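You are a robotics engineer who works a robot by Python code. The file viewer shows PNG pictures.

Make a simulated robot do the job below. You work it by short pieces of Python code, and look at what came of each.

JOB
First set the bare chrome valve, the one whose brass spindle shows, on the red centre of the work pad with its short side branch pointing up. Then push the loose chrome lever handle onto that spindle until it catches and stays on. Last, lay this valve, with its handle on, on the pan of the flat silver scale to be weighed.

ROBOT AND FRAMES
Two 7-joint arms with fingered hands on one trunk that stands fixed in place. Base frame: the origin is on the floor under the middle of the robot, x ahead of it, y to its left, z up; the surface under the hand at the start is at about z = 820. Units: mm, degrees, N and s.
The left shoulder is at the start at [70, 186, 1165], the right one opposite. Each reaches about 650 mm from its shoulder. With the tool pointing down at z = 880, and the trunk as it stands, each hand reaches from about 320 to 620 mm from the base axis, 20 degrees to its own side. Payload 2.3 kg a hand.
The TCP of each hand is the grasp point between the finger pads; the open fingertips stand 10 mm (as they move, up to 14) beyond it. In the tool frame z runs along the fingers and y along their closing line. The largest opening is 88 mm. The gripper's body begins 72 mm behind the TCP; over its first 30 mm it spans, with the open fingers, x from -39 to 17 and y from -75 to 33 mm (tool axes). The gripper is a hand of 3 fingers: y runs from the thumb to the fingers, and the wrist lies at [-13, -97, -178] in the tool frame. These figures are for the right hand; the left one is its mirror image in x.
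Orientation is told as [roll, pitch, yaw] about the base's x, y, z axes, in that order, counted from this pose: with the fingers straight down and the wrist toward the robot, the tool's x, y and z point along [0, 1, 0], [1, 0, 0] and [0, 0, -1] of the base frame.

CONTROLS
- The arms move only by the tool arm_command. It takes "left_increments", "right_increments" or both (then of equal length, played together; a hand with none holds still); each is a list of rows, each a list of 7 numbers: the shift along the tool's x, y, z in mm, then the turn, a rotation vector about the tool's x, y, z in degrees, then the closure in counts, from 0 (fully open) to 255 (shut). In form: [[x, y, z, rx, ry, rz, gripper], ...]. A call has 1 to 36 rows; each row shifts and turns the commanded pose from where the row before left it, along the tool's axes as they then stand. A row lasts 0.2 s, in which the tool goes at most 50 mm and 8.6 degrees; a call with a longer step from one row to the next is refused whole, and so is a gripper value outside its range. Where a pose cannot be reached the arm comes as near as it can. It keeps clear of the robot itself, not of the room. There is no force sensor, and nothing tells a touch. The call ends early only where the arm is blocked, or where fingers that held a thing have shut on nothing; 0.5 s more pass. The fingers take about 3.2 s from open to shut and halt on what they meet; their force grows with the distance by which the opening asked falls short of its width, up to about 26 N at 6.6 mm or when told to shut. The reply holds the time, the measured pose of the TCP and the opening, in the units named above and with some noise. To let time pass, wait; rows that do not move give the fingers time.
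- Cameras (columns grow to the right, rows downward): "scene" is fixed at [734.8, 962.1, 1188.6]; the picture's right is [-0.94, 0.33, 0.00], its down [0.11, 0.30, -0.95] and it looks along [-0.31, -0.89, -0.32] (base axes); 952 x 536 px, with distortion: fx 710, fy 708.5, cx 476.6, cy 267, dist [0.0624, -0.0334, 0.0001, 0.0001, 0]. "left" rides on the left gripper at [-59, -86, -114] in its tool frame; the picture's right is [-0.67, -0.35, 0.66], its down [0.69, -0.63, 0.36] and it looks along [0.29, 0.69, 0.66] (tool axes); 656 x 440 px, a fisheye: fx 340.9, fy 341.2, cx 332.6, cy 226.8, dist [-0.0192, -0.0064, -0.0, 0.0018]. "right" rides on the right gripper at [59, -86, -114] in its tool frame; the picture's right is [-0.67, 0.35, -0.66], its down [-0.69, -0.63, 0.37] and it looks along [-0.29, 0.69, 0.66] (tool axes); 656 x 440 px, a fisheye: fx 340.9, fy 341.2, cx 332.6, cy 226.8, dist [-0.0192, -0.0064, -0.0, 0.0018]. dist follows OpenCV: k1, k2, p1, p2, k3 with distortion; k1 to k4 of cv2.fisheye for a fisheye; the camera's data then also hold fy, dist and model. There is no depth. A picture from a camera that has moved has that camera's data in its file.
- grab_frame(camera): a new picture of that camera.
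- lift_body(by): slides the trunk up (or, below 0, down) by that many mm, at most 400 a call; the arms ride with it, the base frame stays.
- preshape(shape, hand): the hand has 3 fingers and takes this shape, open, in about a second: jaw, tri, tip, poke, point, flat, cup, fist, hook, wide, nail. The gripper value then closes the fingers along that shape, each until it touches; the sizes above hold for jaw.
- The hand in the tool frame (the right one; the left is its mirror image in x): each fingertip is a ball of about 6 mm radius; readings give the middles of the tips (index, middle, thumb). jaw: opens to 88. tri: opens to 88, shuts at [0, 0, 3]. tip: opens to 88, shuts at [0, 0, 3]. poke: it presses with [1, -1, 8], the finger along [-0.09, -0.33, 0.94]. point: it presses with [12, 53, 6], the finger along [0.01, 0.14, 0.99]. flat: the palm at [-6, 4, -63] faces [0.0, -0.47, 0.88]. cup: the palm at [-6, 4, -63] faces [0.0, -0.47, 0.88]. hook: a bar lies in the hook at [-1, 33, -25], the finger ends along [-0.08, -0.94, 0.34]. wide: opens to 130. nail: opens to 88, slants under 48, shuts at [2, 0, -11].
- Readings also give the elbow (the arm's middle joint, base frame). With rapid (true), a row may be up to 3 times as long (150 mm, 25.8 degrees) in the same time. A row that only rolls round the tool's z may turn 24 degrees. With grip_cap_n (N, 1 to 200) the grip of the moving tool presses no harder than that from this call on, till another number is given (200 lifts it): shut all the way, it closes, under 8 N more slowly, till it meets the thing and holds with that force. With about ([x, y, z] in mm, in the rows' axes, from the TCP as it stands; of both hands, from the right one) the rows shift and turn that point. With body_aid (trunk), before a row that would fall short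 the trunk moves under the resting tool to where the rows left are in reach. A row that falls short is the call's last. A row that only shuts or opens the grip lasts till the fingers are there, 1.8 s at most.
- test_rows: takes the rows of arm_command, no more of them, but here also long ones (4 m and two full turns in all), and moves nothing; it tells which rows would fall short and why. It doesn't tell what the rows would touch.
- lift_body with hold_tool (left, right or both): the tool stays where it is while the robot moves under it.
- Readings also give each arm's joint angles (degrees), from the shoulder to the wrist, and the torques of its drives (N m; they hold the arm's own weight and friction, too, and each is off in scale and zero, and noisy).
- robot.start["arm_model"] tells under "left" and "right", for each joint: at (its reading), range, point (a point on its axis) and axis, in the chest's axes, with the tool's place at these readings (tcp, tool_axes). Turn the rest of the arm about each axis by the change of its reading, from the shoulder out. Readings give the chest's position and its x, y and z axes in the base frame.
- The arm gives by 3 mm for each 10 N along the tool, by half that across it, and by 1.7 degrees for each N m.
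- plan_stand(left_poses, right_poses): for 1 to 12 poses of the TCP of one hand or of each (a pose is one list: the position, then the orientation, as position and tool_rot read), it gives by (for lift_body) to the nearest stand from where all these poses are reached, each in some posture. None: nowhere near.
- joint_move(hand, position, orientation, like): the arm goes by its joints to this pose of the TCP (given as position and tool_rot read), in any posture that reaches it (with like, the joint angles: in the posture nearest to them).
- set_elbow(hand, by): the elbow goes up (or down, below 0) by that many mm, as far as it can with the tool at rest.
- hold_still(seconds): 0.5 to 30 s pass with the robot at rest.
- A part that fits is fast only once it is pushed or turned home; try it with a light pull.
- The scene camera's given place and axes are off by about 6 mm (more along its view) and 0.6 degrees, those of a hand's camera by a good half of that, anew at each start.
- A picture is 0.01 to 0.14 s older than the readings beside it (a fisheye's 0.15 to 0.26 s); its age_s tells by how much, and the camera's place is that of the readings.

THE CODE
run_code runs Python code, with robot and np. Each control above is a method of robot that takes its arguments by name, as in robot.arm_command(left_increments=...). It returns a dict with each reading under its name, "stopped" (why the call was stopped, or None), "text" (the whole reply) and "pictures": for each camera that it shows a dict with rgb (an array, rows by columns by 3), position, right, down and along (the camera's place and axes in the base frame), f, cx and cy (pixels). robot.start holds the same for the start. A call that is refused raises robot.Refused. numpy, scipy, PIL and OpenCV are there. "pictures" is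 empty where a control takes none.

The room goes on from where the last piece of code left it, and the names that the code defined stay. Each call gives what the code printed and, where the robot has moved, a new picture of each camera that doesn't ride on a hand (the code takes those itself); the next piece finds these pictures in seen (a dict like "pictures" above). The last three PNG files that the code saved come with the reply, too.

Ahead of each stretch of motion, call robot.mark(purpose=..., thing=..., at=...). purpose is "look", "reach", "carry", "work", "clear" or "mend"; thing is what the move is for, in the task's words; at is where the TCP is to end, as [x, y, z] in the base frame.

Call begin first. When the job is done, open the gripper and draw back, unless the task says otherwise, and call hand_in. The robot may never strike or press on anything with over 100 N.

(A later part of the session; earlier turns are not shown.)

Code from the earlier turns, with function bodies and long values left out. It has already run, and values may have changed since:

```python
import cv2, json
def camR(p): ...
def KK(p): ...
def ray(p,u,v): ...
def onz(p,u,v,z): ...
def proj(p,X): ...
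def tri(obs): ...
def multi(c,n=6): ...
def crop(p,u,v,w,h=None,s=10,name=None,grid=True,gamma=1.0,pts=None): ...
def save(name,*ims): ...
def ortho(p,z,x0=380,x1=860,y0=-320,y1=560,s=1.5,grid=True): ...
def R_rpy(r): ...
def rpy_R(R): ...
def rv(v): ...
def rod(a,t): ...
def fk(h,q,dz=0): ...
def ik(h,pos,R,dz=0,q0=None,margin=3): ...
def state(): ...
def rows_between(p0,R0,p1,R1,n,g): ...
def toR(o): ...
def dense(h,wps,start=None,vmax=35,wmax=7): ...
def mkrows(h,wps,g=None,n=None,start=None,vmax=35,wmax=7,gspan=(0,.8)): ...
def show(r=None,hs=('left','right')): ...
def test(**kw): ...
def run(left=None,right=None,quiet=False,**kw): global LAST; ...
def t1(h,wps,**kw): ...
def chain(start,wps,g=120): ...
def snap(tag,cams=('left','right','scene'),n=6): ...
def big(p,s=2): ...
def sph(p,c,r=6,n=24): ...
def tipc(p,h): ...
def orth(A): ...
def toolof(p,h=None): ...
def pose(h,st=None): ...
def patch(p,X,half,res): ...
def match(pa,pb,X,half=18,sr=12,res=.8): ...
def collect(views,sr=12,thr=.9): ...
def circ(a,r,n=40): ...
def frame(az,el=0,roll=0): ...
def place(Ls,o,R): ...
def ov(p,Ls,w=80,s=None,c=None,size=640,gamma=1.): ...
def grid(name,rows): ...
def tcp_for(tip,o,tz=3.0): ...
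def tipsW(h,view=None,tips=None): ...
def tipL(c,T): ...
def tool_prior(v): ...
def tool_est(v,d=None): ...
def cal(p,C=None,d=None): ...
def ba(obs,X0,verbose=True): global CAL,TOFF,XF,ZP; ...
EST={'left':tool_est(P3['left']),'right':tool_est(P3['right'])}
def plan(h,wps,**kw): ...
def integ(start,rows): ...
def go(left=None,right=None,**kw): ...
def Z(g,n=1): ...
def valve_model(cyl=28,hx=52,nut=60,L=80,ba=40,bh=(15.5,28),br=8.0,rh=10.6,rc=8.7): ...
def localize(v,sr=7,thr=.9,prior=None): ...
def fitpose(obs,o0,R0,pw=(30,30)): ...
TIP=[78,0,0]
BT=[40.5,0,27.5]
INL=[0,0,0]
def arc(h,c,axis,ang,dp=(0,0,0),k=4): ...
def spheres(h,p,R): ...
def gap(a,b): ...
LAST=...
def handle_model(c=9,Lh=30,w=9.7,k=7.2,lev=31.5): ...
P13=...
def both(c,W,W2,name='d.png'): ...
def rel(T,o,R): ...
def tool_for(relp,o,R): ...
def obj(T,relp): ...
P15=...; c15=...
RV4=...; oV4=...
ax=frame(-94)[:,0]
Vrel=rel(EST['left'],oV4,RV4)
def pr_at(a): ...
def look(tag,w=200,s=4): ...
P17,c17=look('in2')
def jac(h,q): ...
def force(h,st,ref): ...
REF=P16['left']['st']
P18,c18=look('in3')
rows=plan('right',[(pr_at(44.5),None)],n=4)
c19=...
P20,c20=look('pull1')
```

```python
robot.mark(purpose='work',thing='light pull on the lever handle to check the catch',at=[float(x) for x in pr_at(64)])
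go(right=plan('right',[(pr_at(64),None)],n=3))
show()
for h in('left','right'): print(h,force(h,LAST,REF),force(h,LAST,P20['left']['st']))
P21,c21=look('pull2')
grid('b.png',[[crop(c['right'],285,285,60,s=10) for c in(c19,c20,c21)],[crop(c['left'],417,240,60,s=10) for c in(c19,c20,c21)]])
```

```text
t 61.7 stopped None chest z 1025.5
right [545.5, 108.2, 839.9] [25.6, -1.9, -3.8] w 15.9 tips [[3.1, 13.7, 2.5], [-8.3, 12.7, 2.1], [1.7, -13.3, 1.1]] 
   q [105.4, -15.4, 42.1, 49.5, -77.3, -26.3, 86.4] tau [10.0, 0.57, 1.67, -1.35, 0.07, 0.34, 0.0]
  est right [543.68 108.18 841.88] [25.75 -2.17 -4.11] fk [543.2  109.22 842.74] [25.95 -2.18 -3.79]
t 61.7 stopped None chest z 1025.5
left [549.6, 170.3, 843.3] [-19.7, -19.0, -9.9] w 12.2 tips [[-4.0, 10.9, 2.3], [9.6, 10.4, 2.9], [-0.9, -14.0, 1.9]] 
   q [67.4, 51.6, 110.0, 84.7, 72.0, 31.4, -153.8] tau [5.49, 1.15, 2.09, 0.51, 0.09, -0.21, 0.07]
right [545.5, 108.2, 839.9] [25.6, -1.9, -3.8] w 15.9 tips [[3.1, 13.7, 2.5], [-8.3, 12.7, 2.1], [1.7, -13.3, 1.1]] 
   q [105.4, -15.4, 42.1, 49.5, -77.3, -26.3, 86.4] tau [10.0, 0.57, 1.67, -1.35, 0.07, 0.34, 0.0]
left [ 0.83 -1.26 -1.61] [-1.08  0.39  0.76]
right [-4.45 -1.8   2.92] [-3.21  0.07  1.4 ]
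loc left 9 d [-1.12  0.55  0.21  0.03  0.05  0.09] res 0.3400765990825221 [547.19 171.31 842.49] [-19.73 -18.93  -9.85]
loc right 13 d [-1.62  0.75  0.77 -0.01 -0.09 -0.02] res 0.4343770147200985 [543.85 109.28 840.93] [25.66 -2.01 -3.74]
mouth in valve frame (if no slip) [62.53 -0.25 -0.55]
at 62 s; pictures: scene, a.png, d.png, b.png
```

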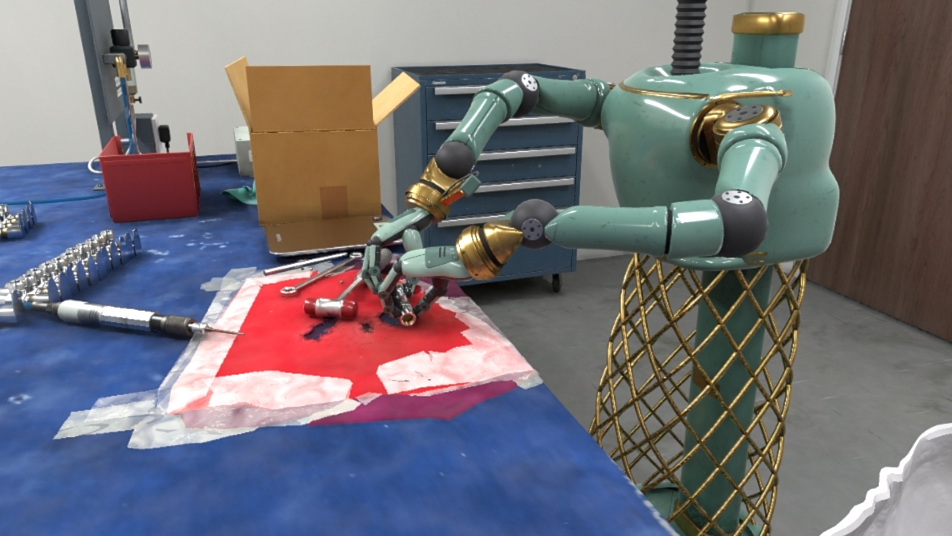

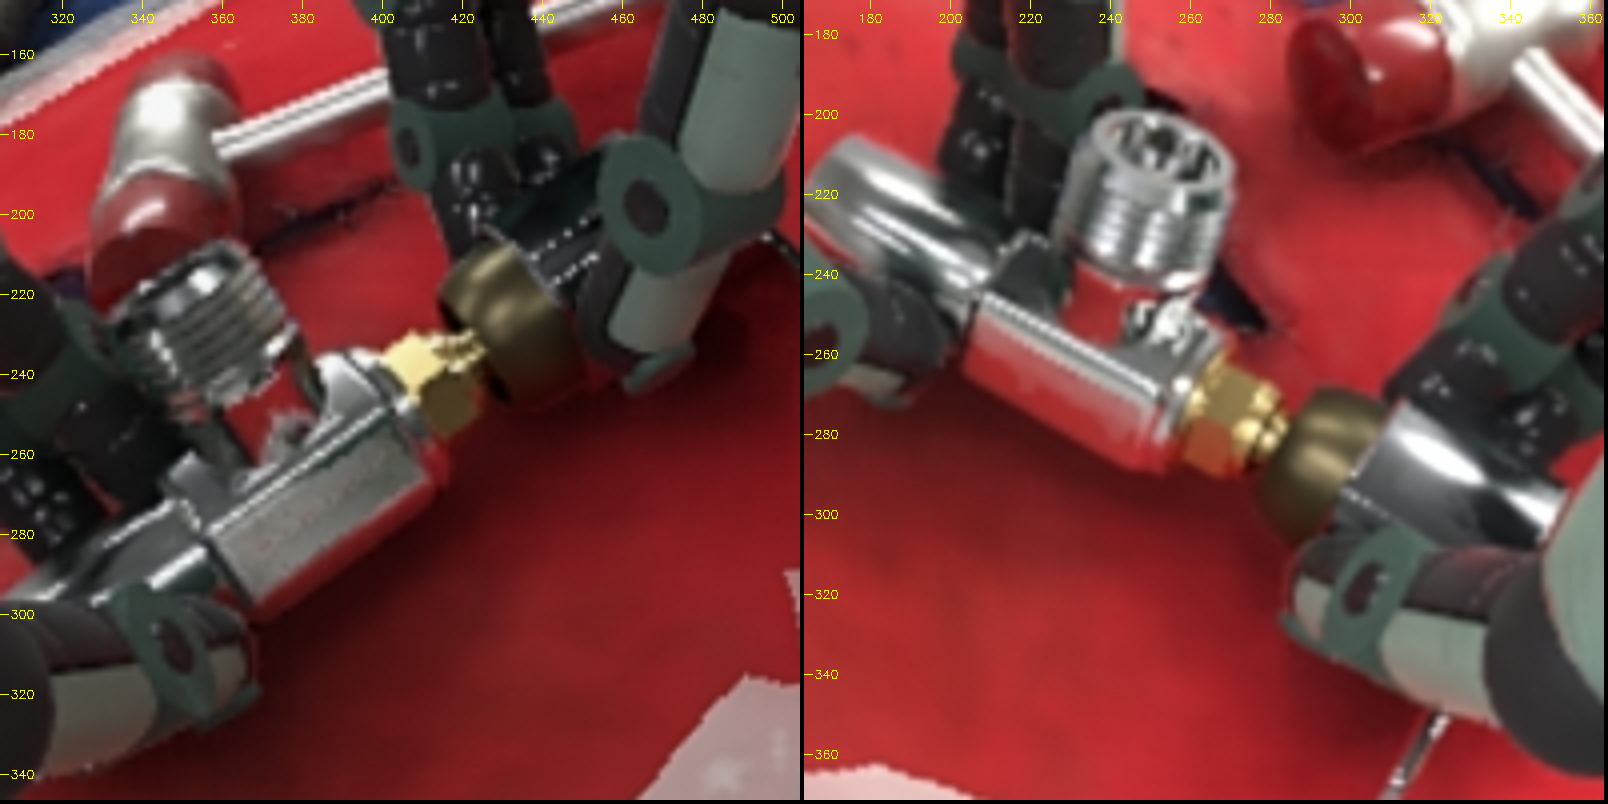

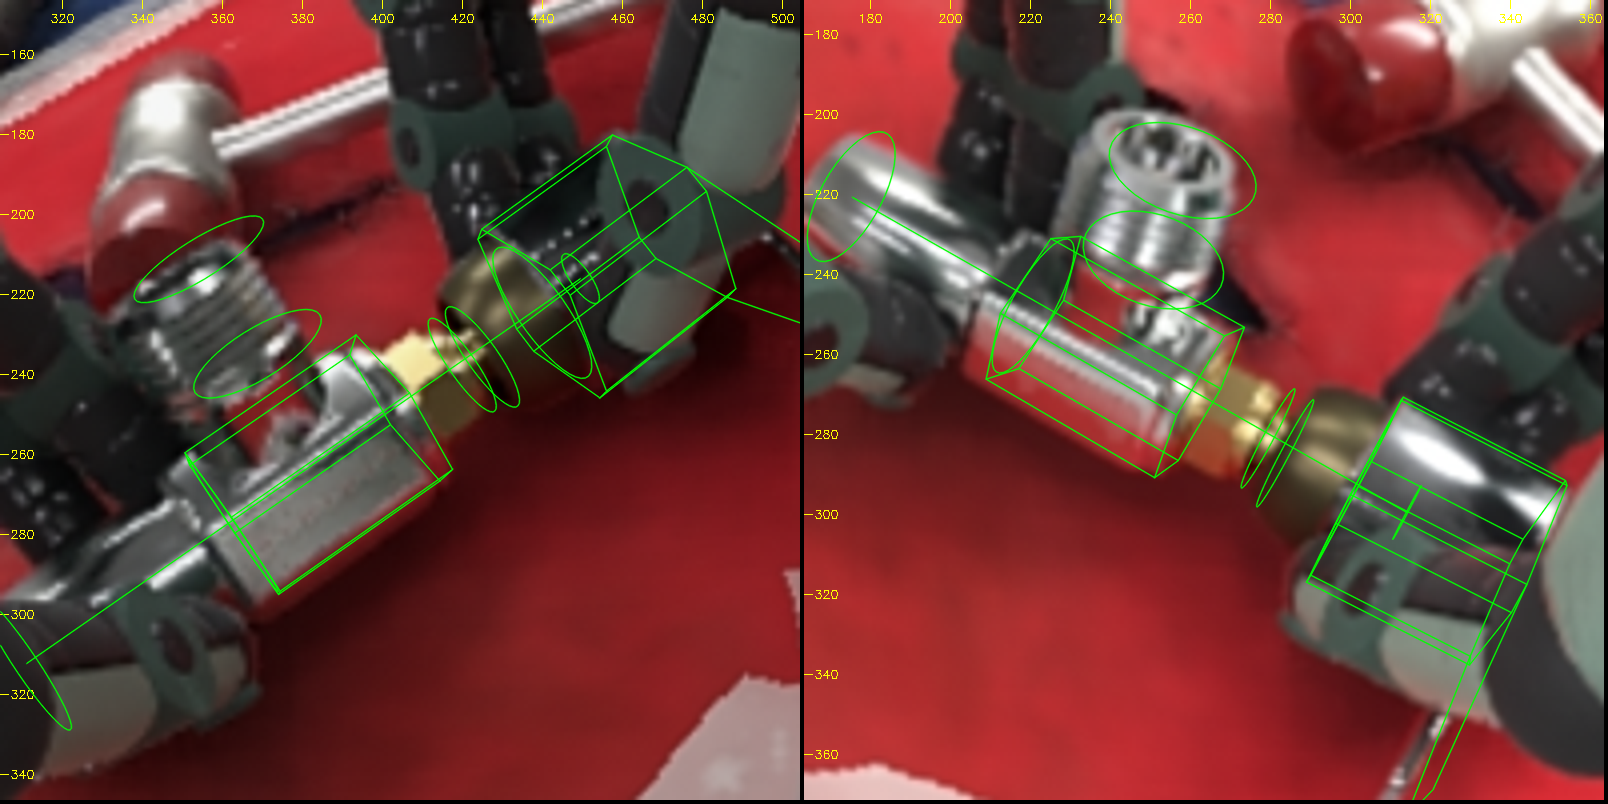

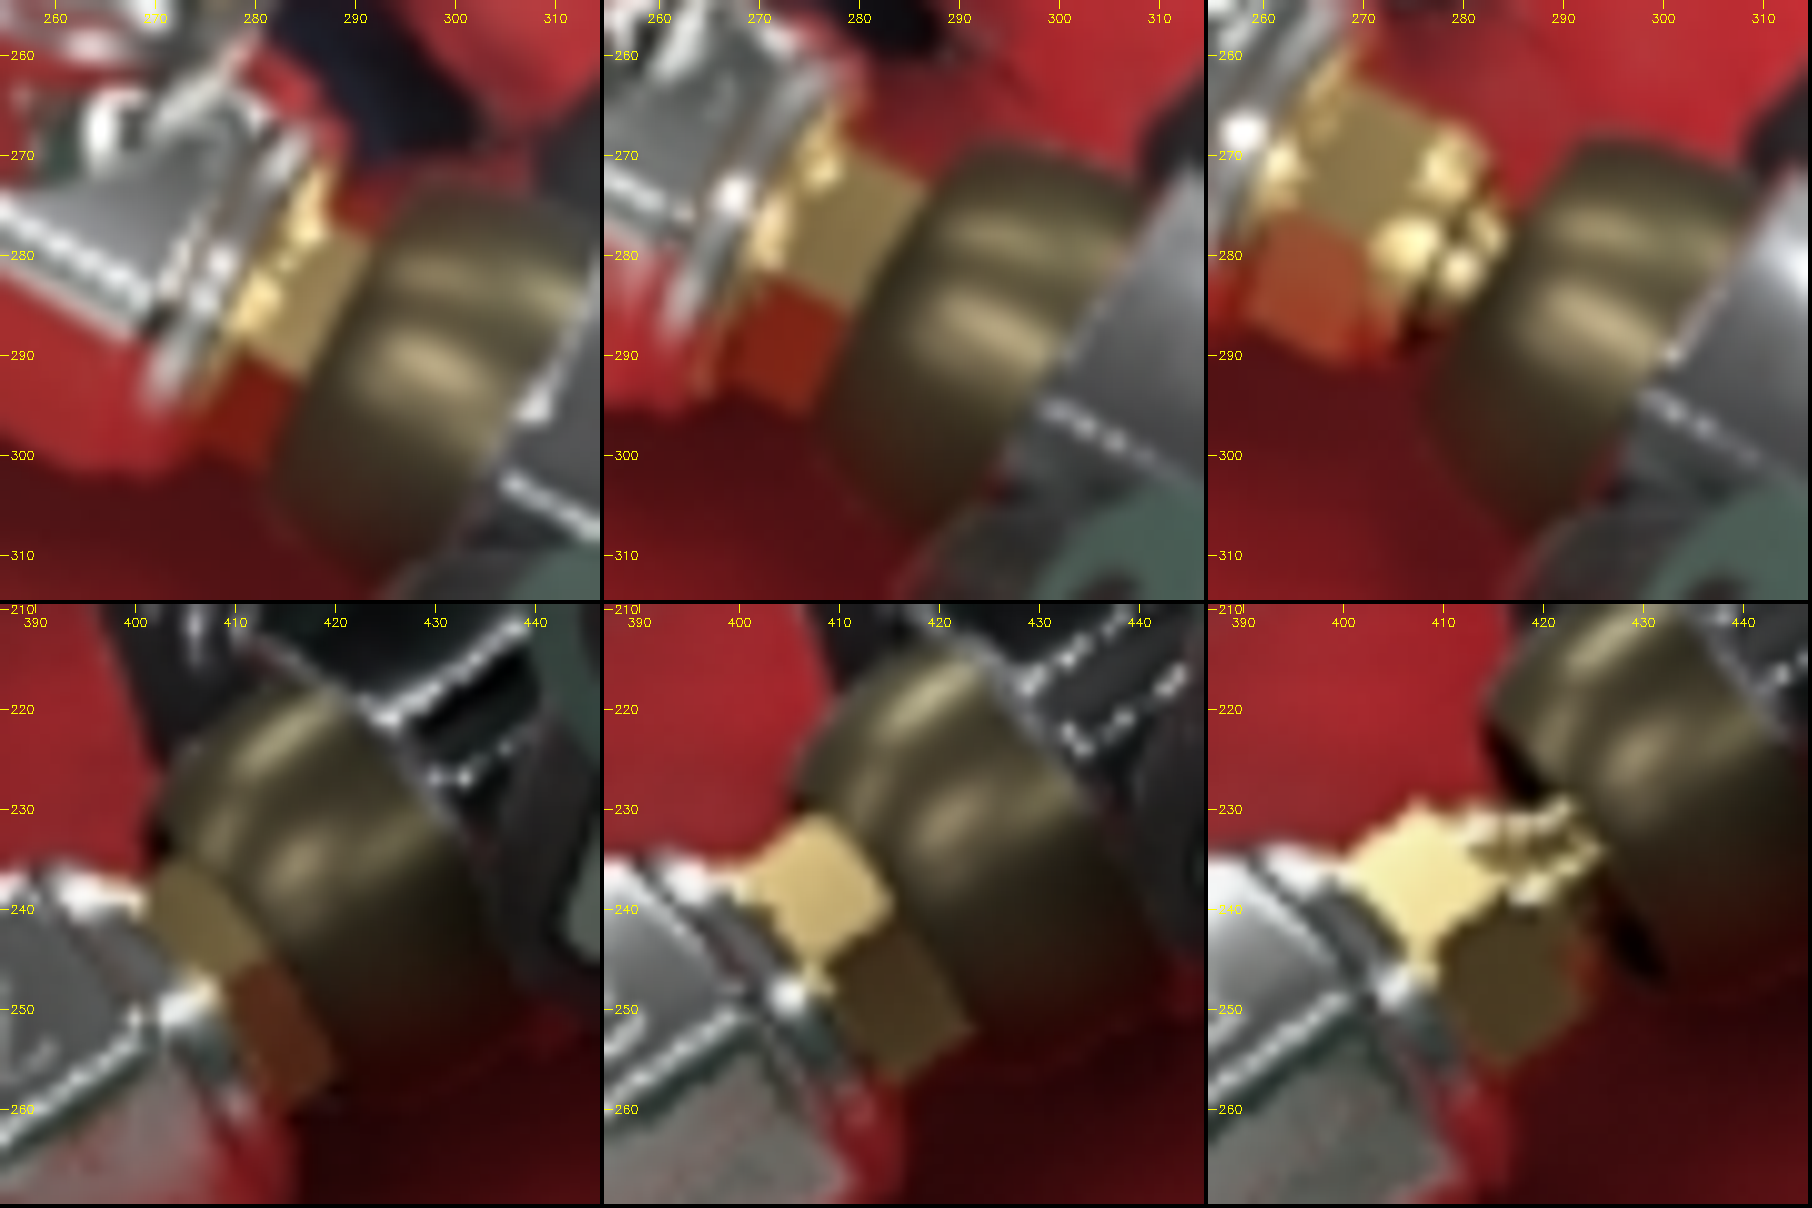

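```python
def strip(c,o,R,a0=40,a1=75,w=13,s=20):
    # view rectified on the plane through the axis that faces the camera
    x=R[:,0];d=c['position']-(o+x*58);n=d-x*(d@x);n/=np.linalg.norm(n);y=np.cross(n,x)
    A,B=np.meshgrid(np.arange(a0,a1,1/s),np.arange(w,-w,-1/s))
    uv=proj(c,o+np.outer(A.ravel(),x)+np.outer(B.ravel(),y)).reshape(A.shape+(2,)).astype(np.float32)
    im=cv2.remap(c['rgb'],uv[...,0],uv[...,1],cv2.INTER_CUBIC);return im
ims=[]
for nm,c in[('in2',c17),('in3',c18),('in4',c19),('pull1',c20),('pull2',c21)]:
    im=strip(c['right'],oV4,RV4,36,72);f=im.astype(float)
    band=f[190:250].mean(0);yel=band[:,0]-band[:,2];lum=band.mean(1)
    g=np.gradient(cv2.GaussianBlur(lum[None],(0,0),3)[0]);gy=np.gradient(cv2.GaussianBlur(yel[None],(0,0),3)[0])
    i=np.argmax(gy[:420]);j=i+40+np.argmin(gy[i+40:i+300]);print(nm,36+i/20,36+j/20,(j-i)/20)
    im=im.copy();im[:,i]=[0,255,0];im[:,j]=[0,255,0];ims.append(im[::1,::1])
grid('a.png',[ims[:2],ims[2:4]])
S2=multi('scene',16)
save('b.png',crop(S2,18,222,44,44,s=18),crop(S2,25,298,54,44,s=18))
```

```text
in2 50.75 56.75 6.0
in3 48.4 53.25 4.85
in4 45.6 50.3 4.7
pull1 49.15 55.6 6.45
pull2 49.7 61.6 11.9
at 62 s; pictures: a.png, b.png
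```

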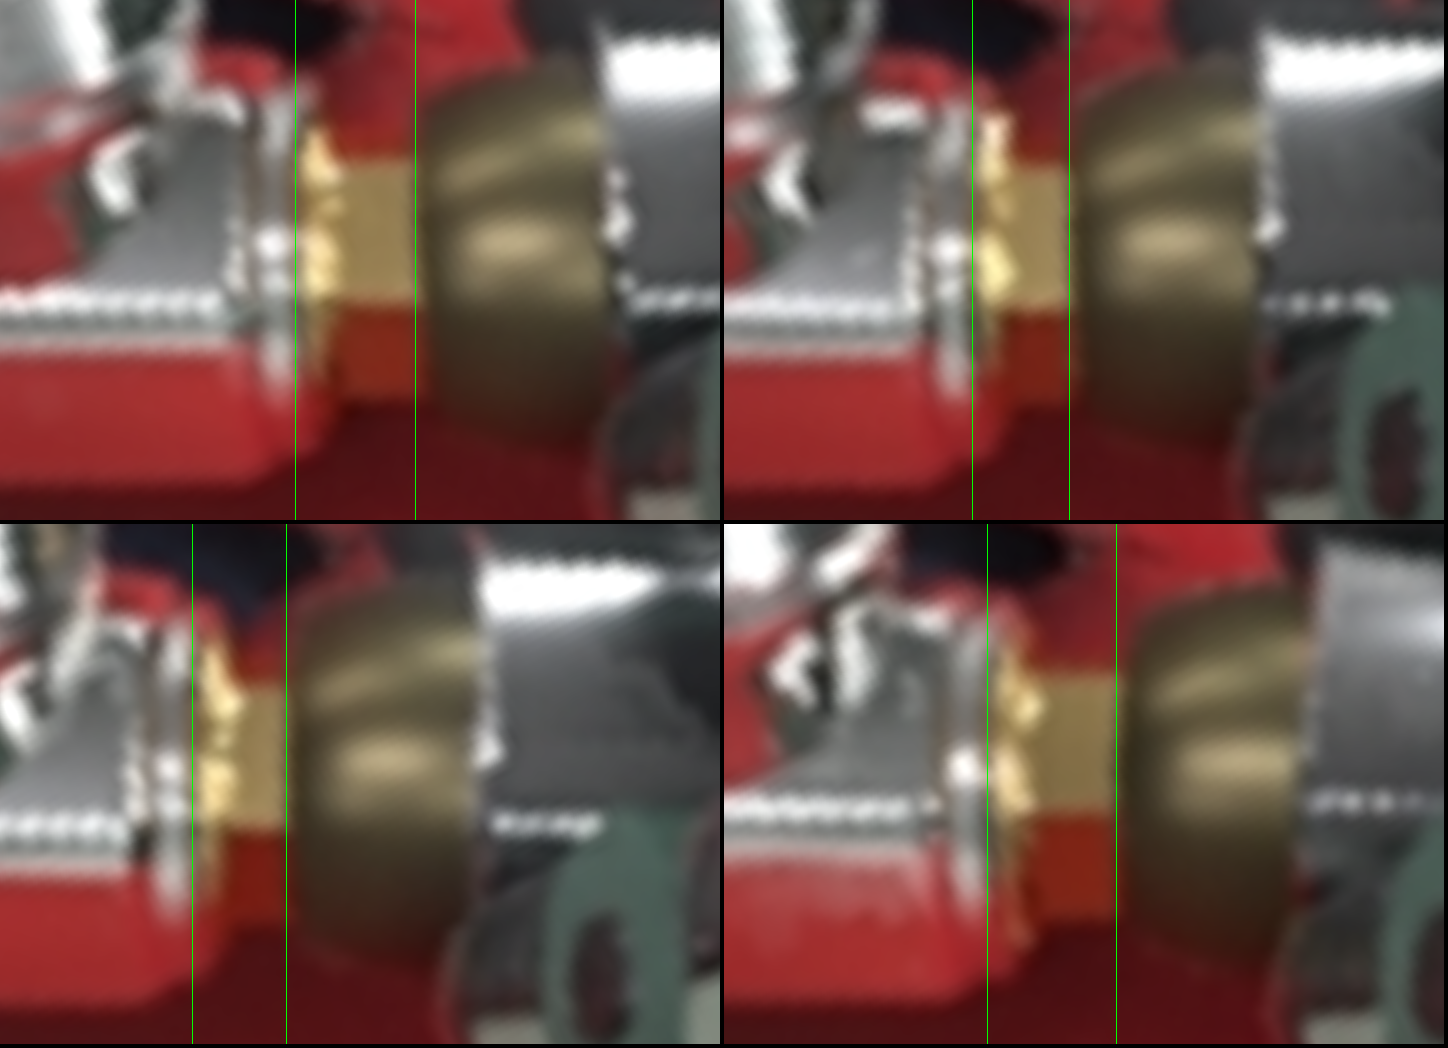

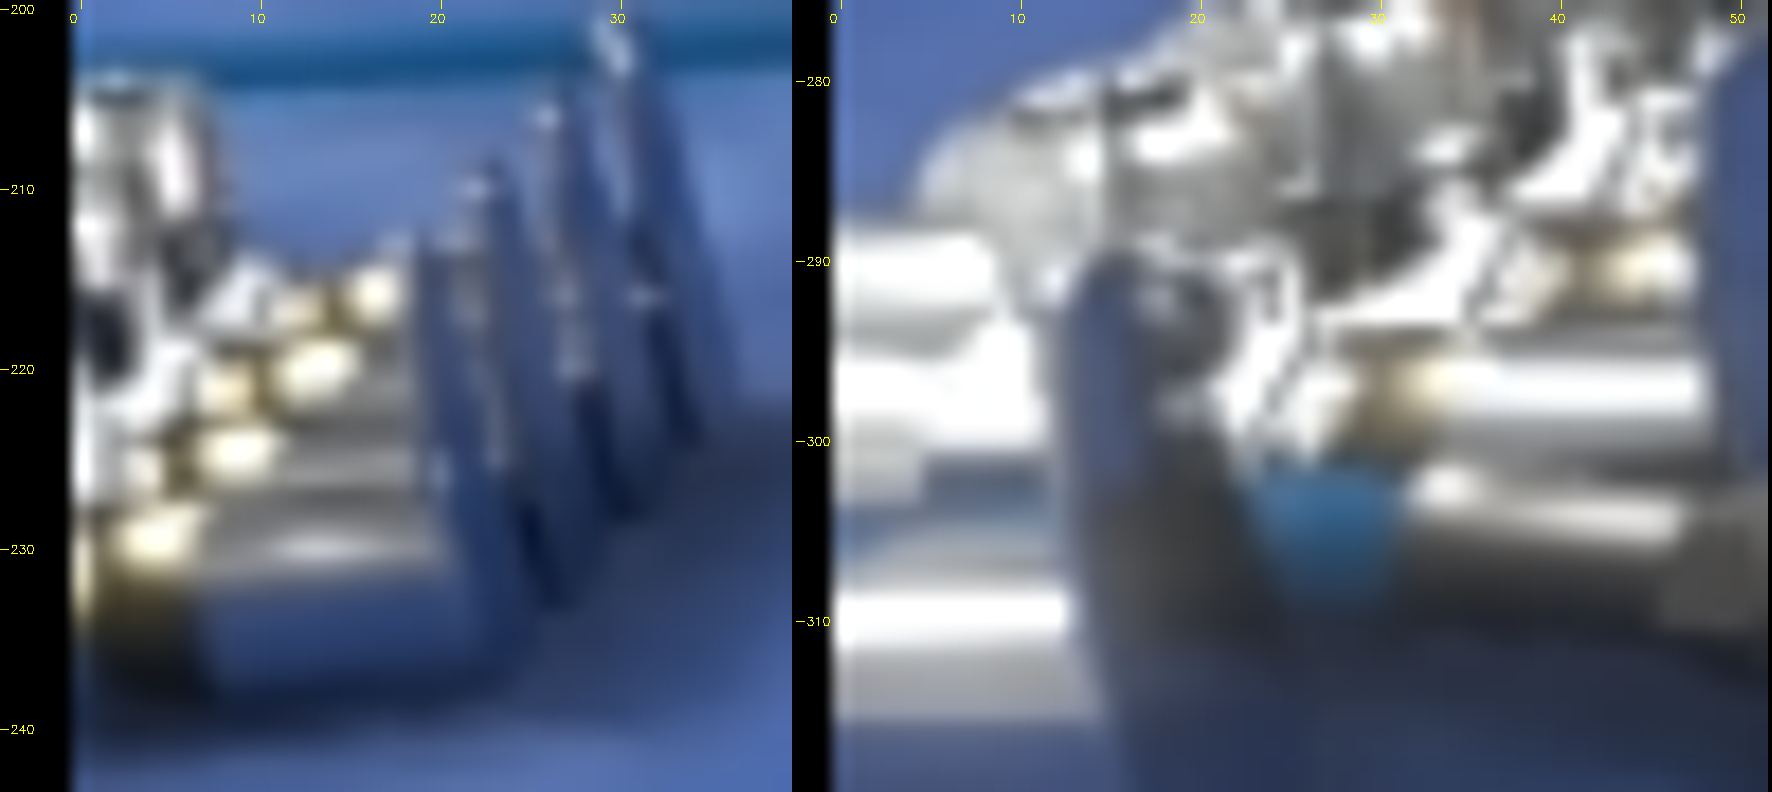

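```python
EST['left']=tool_est(P21['left']);EST['right']=tool_est(P21['right'])
EST['left']=(EST['left'][0]-[0,0,.6],EST['left'][1])
edge=oV4+RV4@[40.5,0,-10.6];print(edge)
wl=arc('left',edge,-ax,17,(0,0,0.2),k=2);print(wl[-1][0],rpy_R(wl[-1][1]))
pR=EST['right'][0]
rl=Z(255,4)+plan('left',wl,n=5)
rr=plan('right',[(pR+15*ax,None),(pR+18*ax+[3,-.2,-0.3],None)],n=7)+Z(255,2)
if test(left=rl,right=rr):
    robot.mark(purpose='mend',thing='lever handle that did not catch: draw it clear to press it home again',at=[float(x) for x in pR+18*ax])
    go(left=rl,right=rr)
    Vrel=(Vrel[0]-Vrel[1]@[2.3,0,0],Vrel[1])
    P22,c22=look('clear1',w=220)
```

```text
[544.31 148.17 827.1 ]
[551.45 171.01 841.07] [-21.44  -2.01  -9.53]
every row is in reach
left fingertips at the last pose, as now bent (base frame): [[563.0, 163.0, 839.0], [565.0, 176.0, 834.0], [539.0, 171.0, 837.0]]
right fingertips at the last pose, as now bent (base frame): [[559.0, 94.0, 840.0], [558.0, 84.0, 836.0], [531.0, 94.0, 839.0]]
t 64.0 stopped None chest z 1024.8
left [553.1, 169.0, 842.9] [-21.6, -2.5, -9.4] w 12.1 tips [[-6.1, 10.2, 2.0], [8.1, 10.4, 4.4], [-3.1, -12.9, 2.9]] 
   q [76.9, 40.4, 108.5, 64.3, 87.7, 51.3, -164.3] tau [4.69, 0.43, 0.92, 0.86, 0.0, 0.15, 0.0]
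right [545.0, 92.5, 843.1] [25.9, -2.0, -3.9] w 15.0 tips [[5.8, 12.1, 2.9], [-9.0, 15.3, 3.2], [0.4, -11.6, 1.4]] 
   q [107.8, -12.0, 40.3, 54.8, -78.2, -23.5, 88.2] tau [7.23, 1.68, -0.68, -0.51, -0.21, -0.73, -0.07]
  est left [551.45 171.01 841.07] [-21.44  -2.01  -9.53] fk [553.76 169.52 842.47] [-21.42  -2.65  -9.39]
  est right [545.6   91.13 840.63] [25.66 -2.01 -3.74] fk [545.59  90.84 843.18] [26.07 -2.16 -3.8 ]
loc left 8 d [-0.96  1.48  1.73 -0.01 -0.01 -0.08] res 0.7919089313163994 [551.01 170.51 844.21] [-21.63  -2.5   -9.51]
loc right 13 d [-1.13 -0.75  0.81  0.03  0.    0.12] res 0.39475898671415166 [543.81  91.25 843.85] [25.98 -2.01 -3.73]
mouth in valve frame (if no slip) [82.27 -1.78 -0.31]
at 64 s; pictures: scene, a.png, d.png
```

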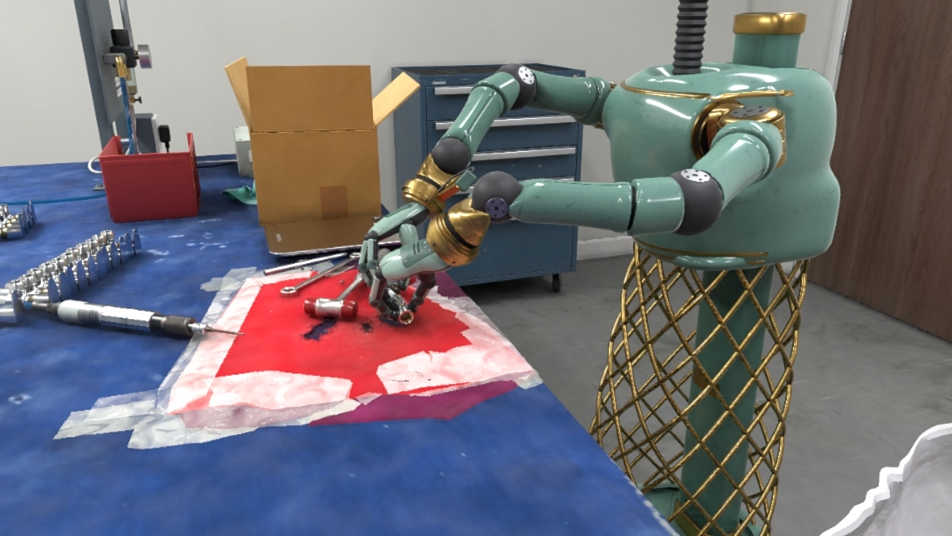

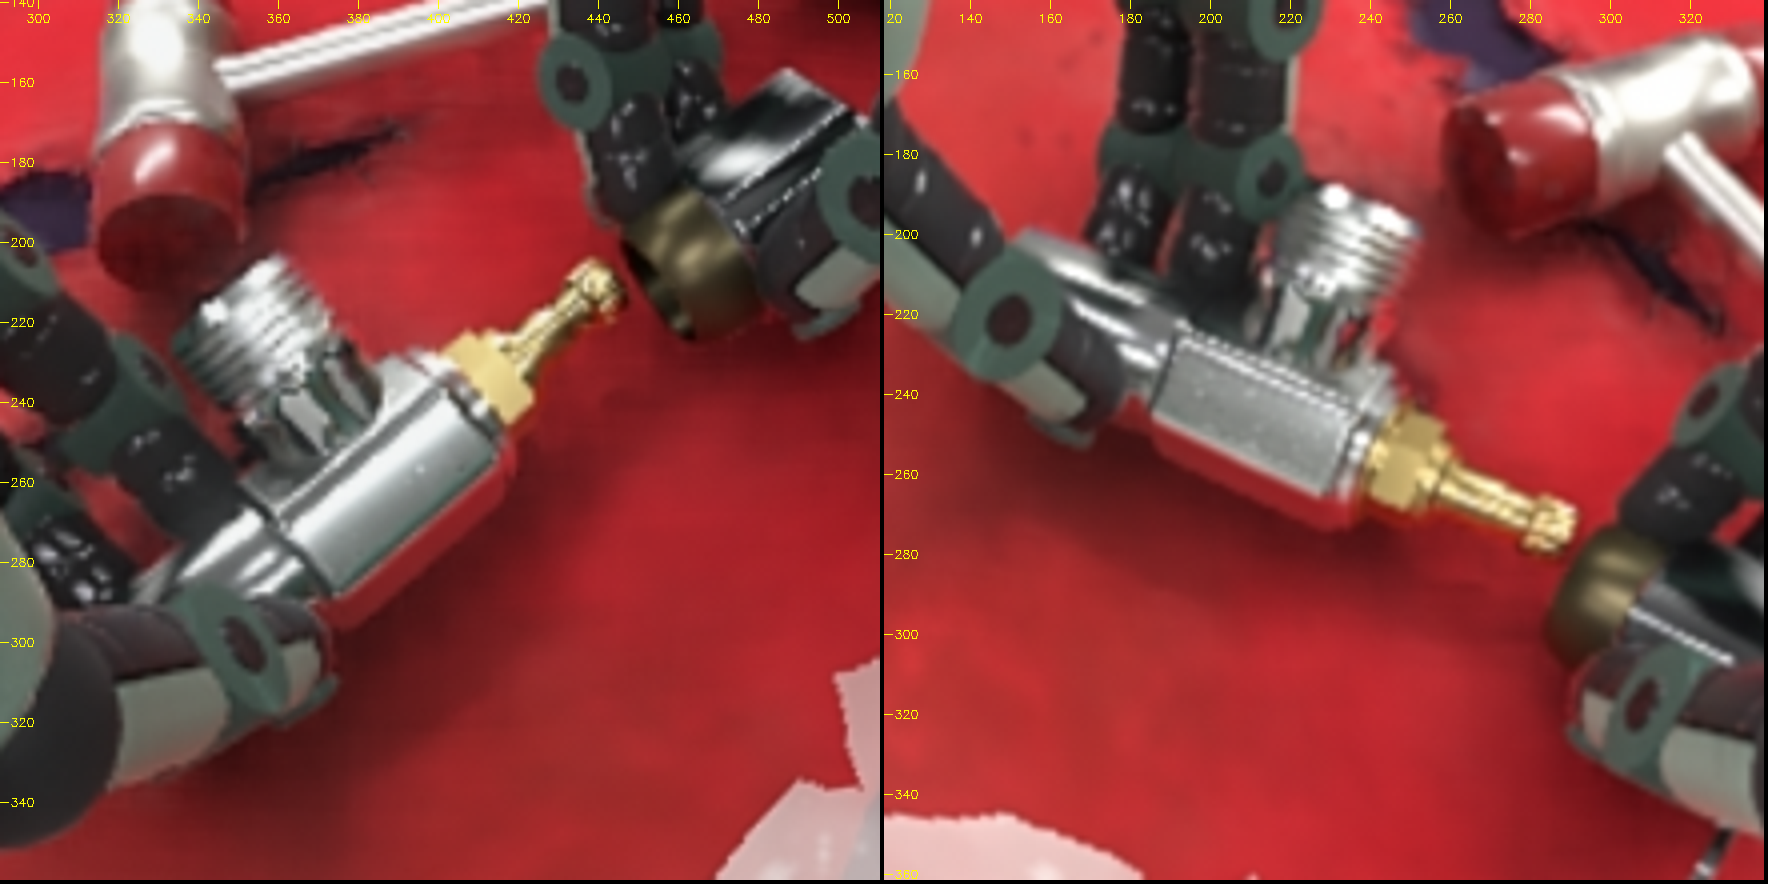

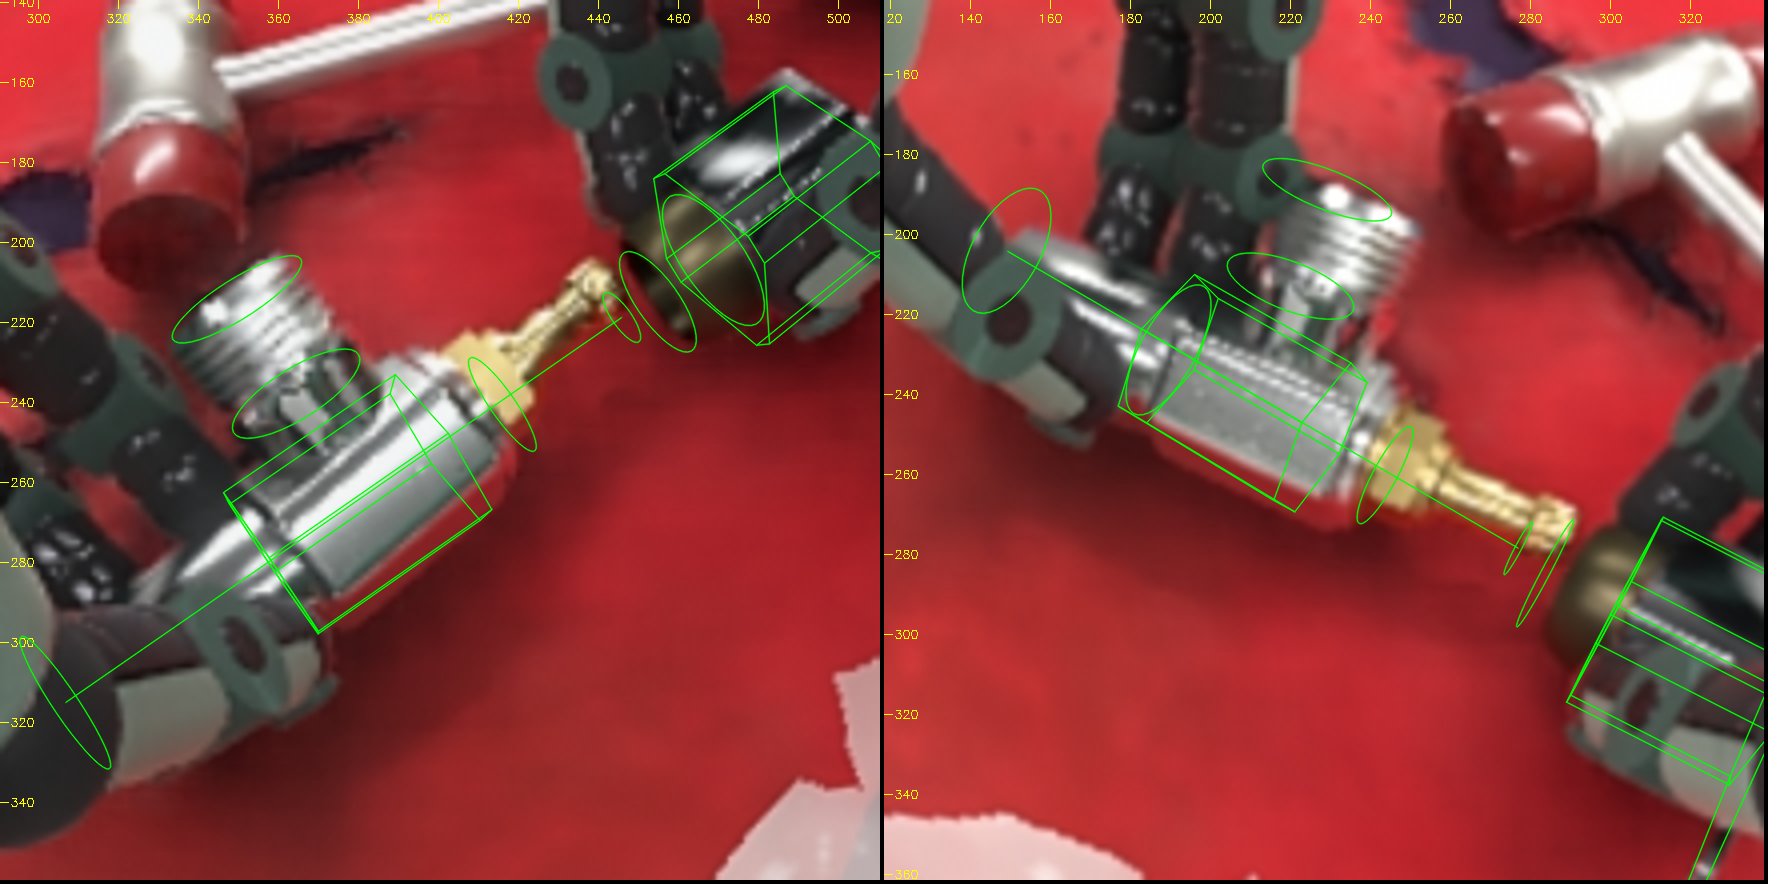

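```python
print('left',force('left',LAST,P13['left']['st']),'right',force('right',LAST,P15['left']['st']))
cl,cr,cs=c22['left'],c22['right'],c22['scene']
oV5,RV5=fitpose([(cl,TIP,(442,209.5),.5),(cr,TIP,(289,274.5),.5),(cl,[61,0,0],(418,231),1),(cr,[61,0,0],(258,260),1),(cs,INL,(406,316.5),1),(cl,BT,(346,213),1.5),(cr,BT,(237,192),1.5)],oV4,RV4)
print(oV5+RV5@TIP,tri([(cl,454.5,213),(cr,290,289)]))
grid('a.png',[[crop(cl,450,200,150,s=6),crop(cr,310,290,150,s=6)]])
save('b.png',crop(cs,400,300,80,s=11),crop(c15['scene'],400,300,80,s=11))
```

```text
left [ 0.31 -1.4  -5.57] right [ 2.52 -1.37 -7.79]
o [549.68 185.9  836.9 ] az -87.0 el 0.5 roll -43.5 res [ 0.55  0.41  0.26 -1.6   0.06  0.56 -1.25  0.3   0.38  0.59  2.09 -0.05  1.47 -0.2 ]
[553.74 108.01 837.63] (array([548.12, 104.57, 835.5 ]), [0.7123737709970636, 0.7123737709969421])
at 64 s; pictures: a.png, b.png
```

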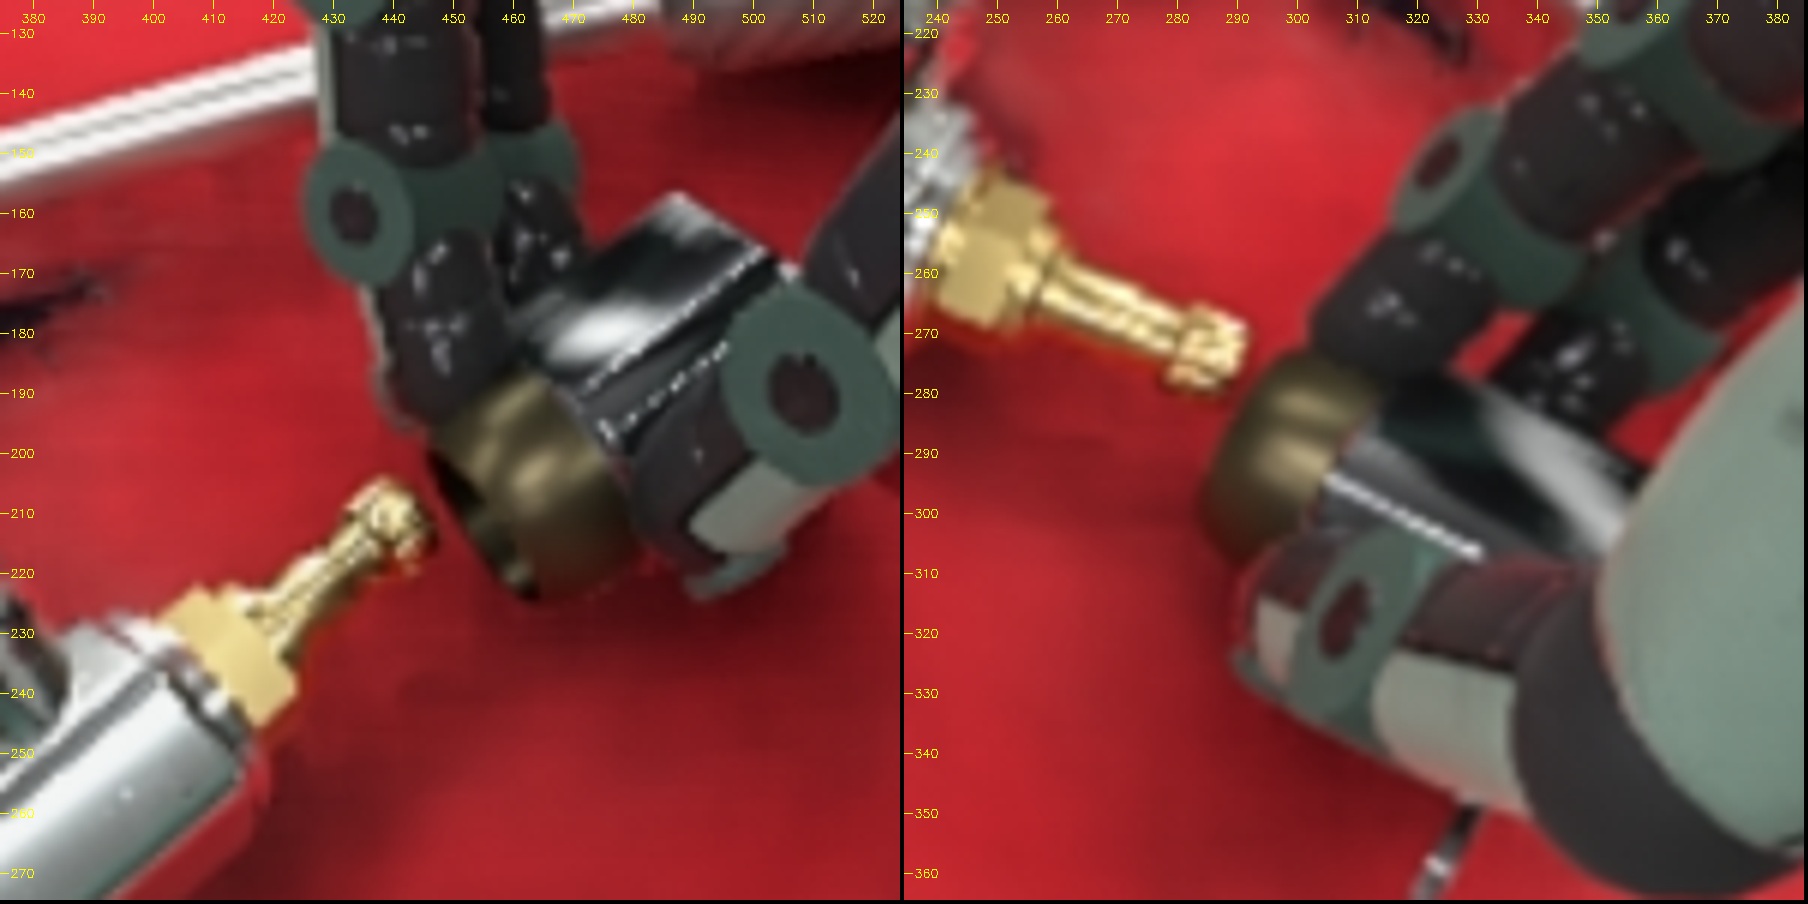

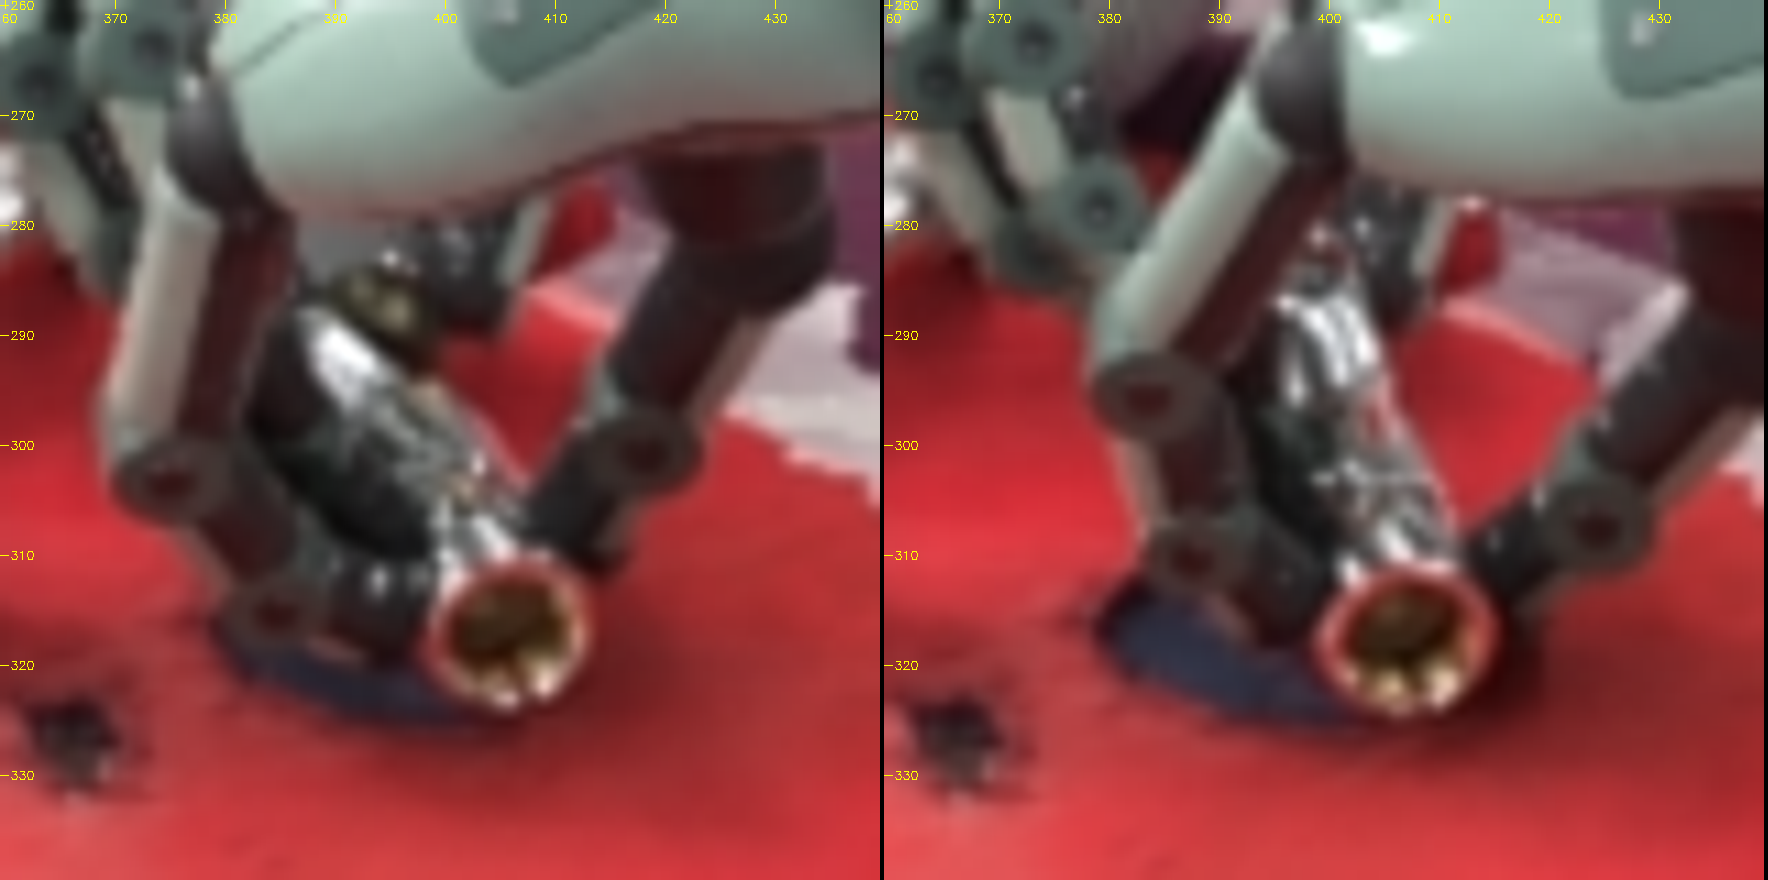

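```python
edge=oV5+RV5@[40.5,0,0]+[3,0,-10]
wl=arc('left',edge,RV5[:,0],15,(0,0,1.2),k=2);print(wl[-1][0],rpy_R(wl[-1][1]))
rl=plan('left',wl,n=5)
rr=plan('right',[(EST['right'][0]+[0,-1,0.5],None)],n=5,g=165)
if test(left=rl,right=rr):
    robot.mark(purpose='mend',thing='valve and lever handle that shifted in the grips',at=[float(x) for x in wl[-1][0]])
    go(left=rl,right=rr,grip_cap_n=10)
    print('left',force('left',LAST,P13['left']['st']),'right',force('right',LAST,P15['left']['st']))
    P23=snap('settle')
    for h in('left','right'): localize(P23[h])
    c23={k:cal(v) for k,v in P23.items()}
    grid('a.png',[[crop(c23['left'],420,230,220,s=4),crop(c23['right'],255,265,220,s=4)]])
    save('b.png',crop(c23['scene'],400,300,80,s=8))
```

```text
[547.89 170.82 841.27] [-18.11 -16.65  -9.94]
every row is in reach
left fingertips at the last pose, as now bent (base frame): [[558.0, 162.0, 842.0], [562.0, 174.0, 836.0], [537.0, 169.0, 835.0]]
right fingertips at the last pose, as now bent (base frame): [[557.0, 96.0, 842.0], [560.0, 82.0, 835.0], [534.0, 91.0, 840.0]]
t 66.1 stopped None chest z 1024.1
left [548.4, 169.7, 843.1] [-18.0, -17.0, -9.8] w 14.8 tips [[-5.2, 11.0, 2.0], [9.3, 10.7, 3.9], [1.2, -15.4, 1.8]] 
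   q [70.7, 50.7, 106.7, 84.0, 70.9, 33.6, -151.3] tau [4.6, 1.42, 1.14, -0.3, -0.29, 0.39, -0.11]
right [545.0, 90.6, 840.8] [25.7, -1.9, -3.8] w 31.8 tips [[4.4, 22.0, 3.1], [-9.1, 21.6, 2.9], [-0.6, -21.5, 2.1]] 
   q [107.5, -12.3, 40.1, 54.4, -78.2, -23.6, 88.1] tau [9.77, 0.74, 1.27, -2.06, -0.11, 0.36, 0.02]
  est left [547.89 170.82 841.27] [-18.11 -16.65  -9.94] fk [549.2  169.82 842.26] [-17.84 -17.38  -9.96]
  est right [545.6   90.13 841.13] [25.66 -2.01 -3.74] fk [545.7   91.03 840.67] [25.8  -2.21 -3.77]
left [ 1.67  1.51 -5.25] right [ 1.35  1.02 -1.43]
loc left 9 d [-0.3   0.65  1.02 -0.04  0.08  0.02] res 0.7509017825322529 [547.4  170.04 843.35] [-18.12 -16.99  -9.77]
loc right 14 d [-0.78 -1.31  1.34 -0.05  0.07  0.15] res 0.29854894788383035 [544.58  89.27 841.75] [25.65 -1.88 -3.68]
at 66 s; pictures: scene, a.png, b.png
```

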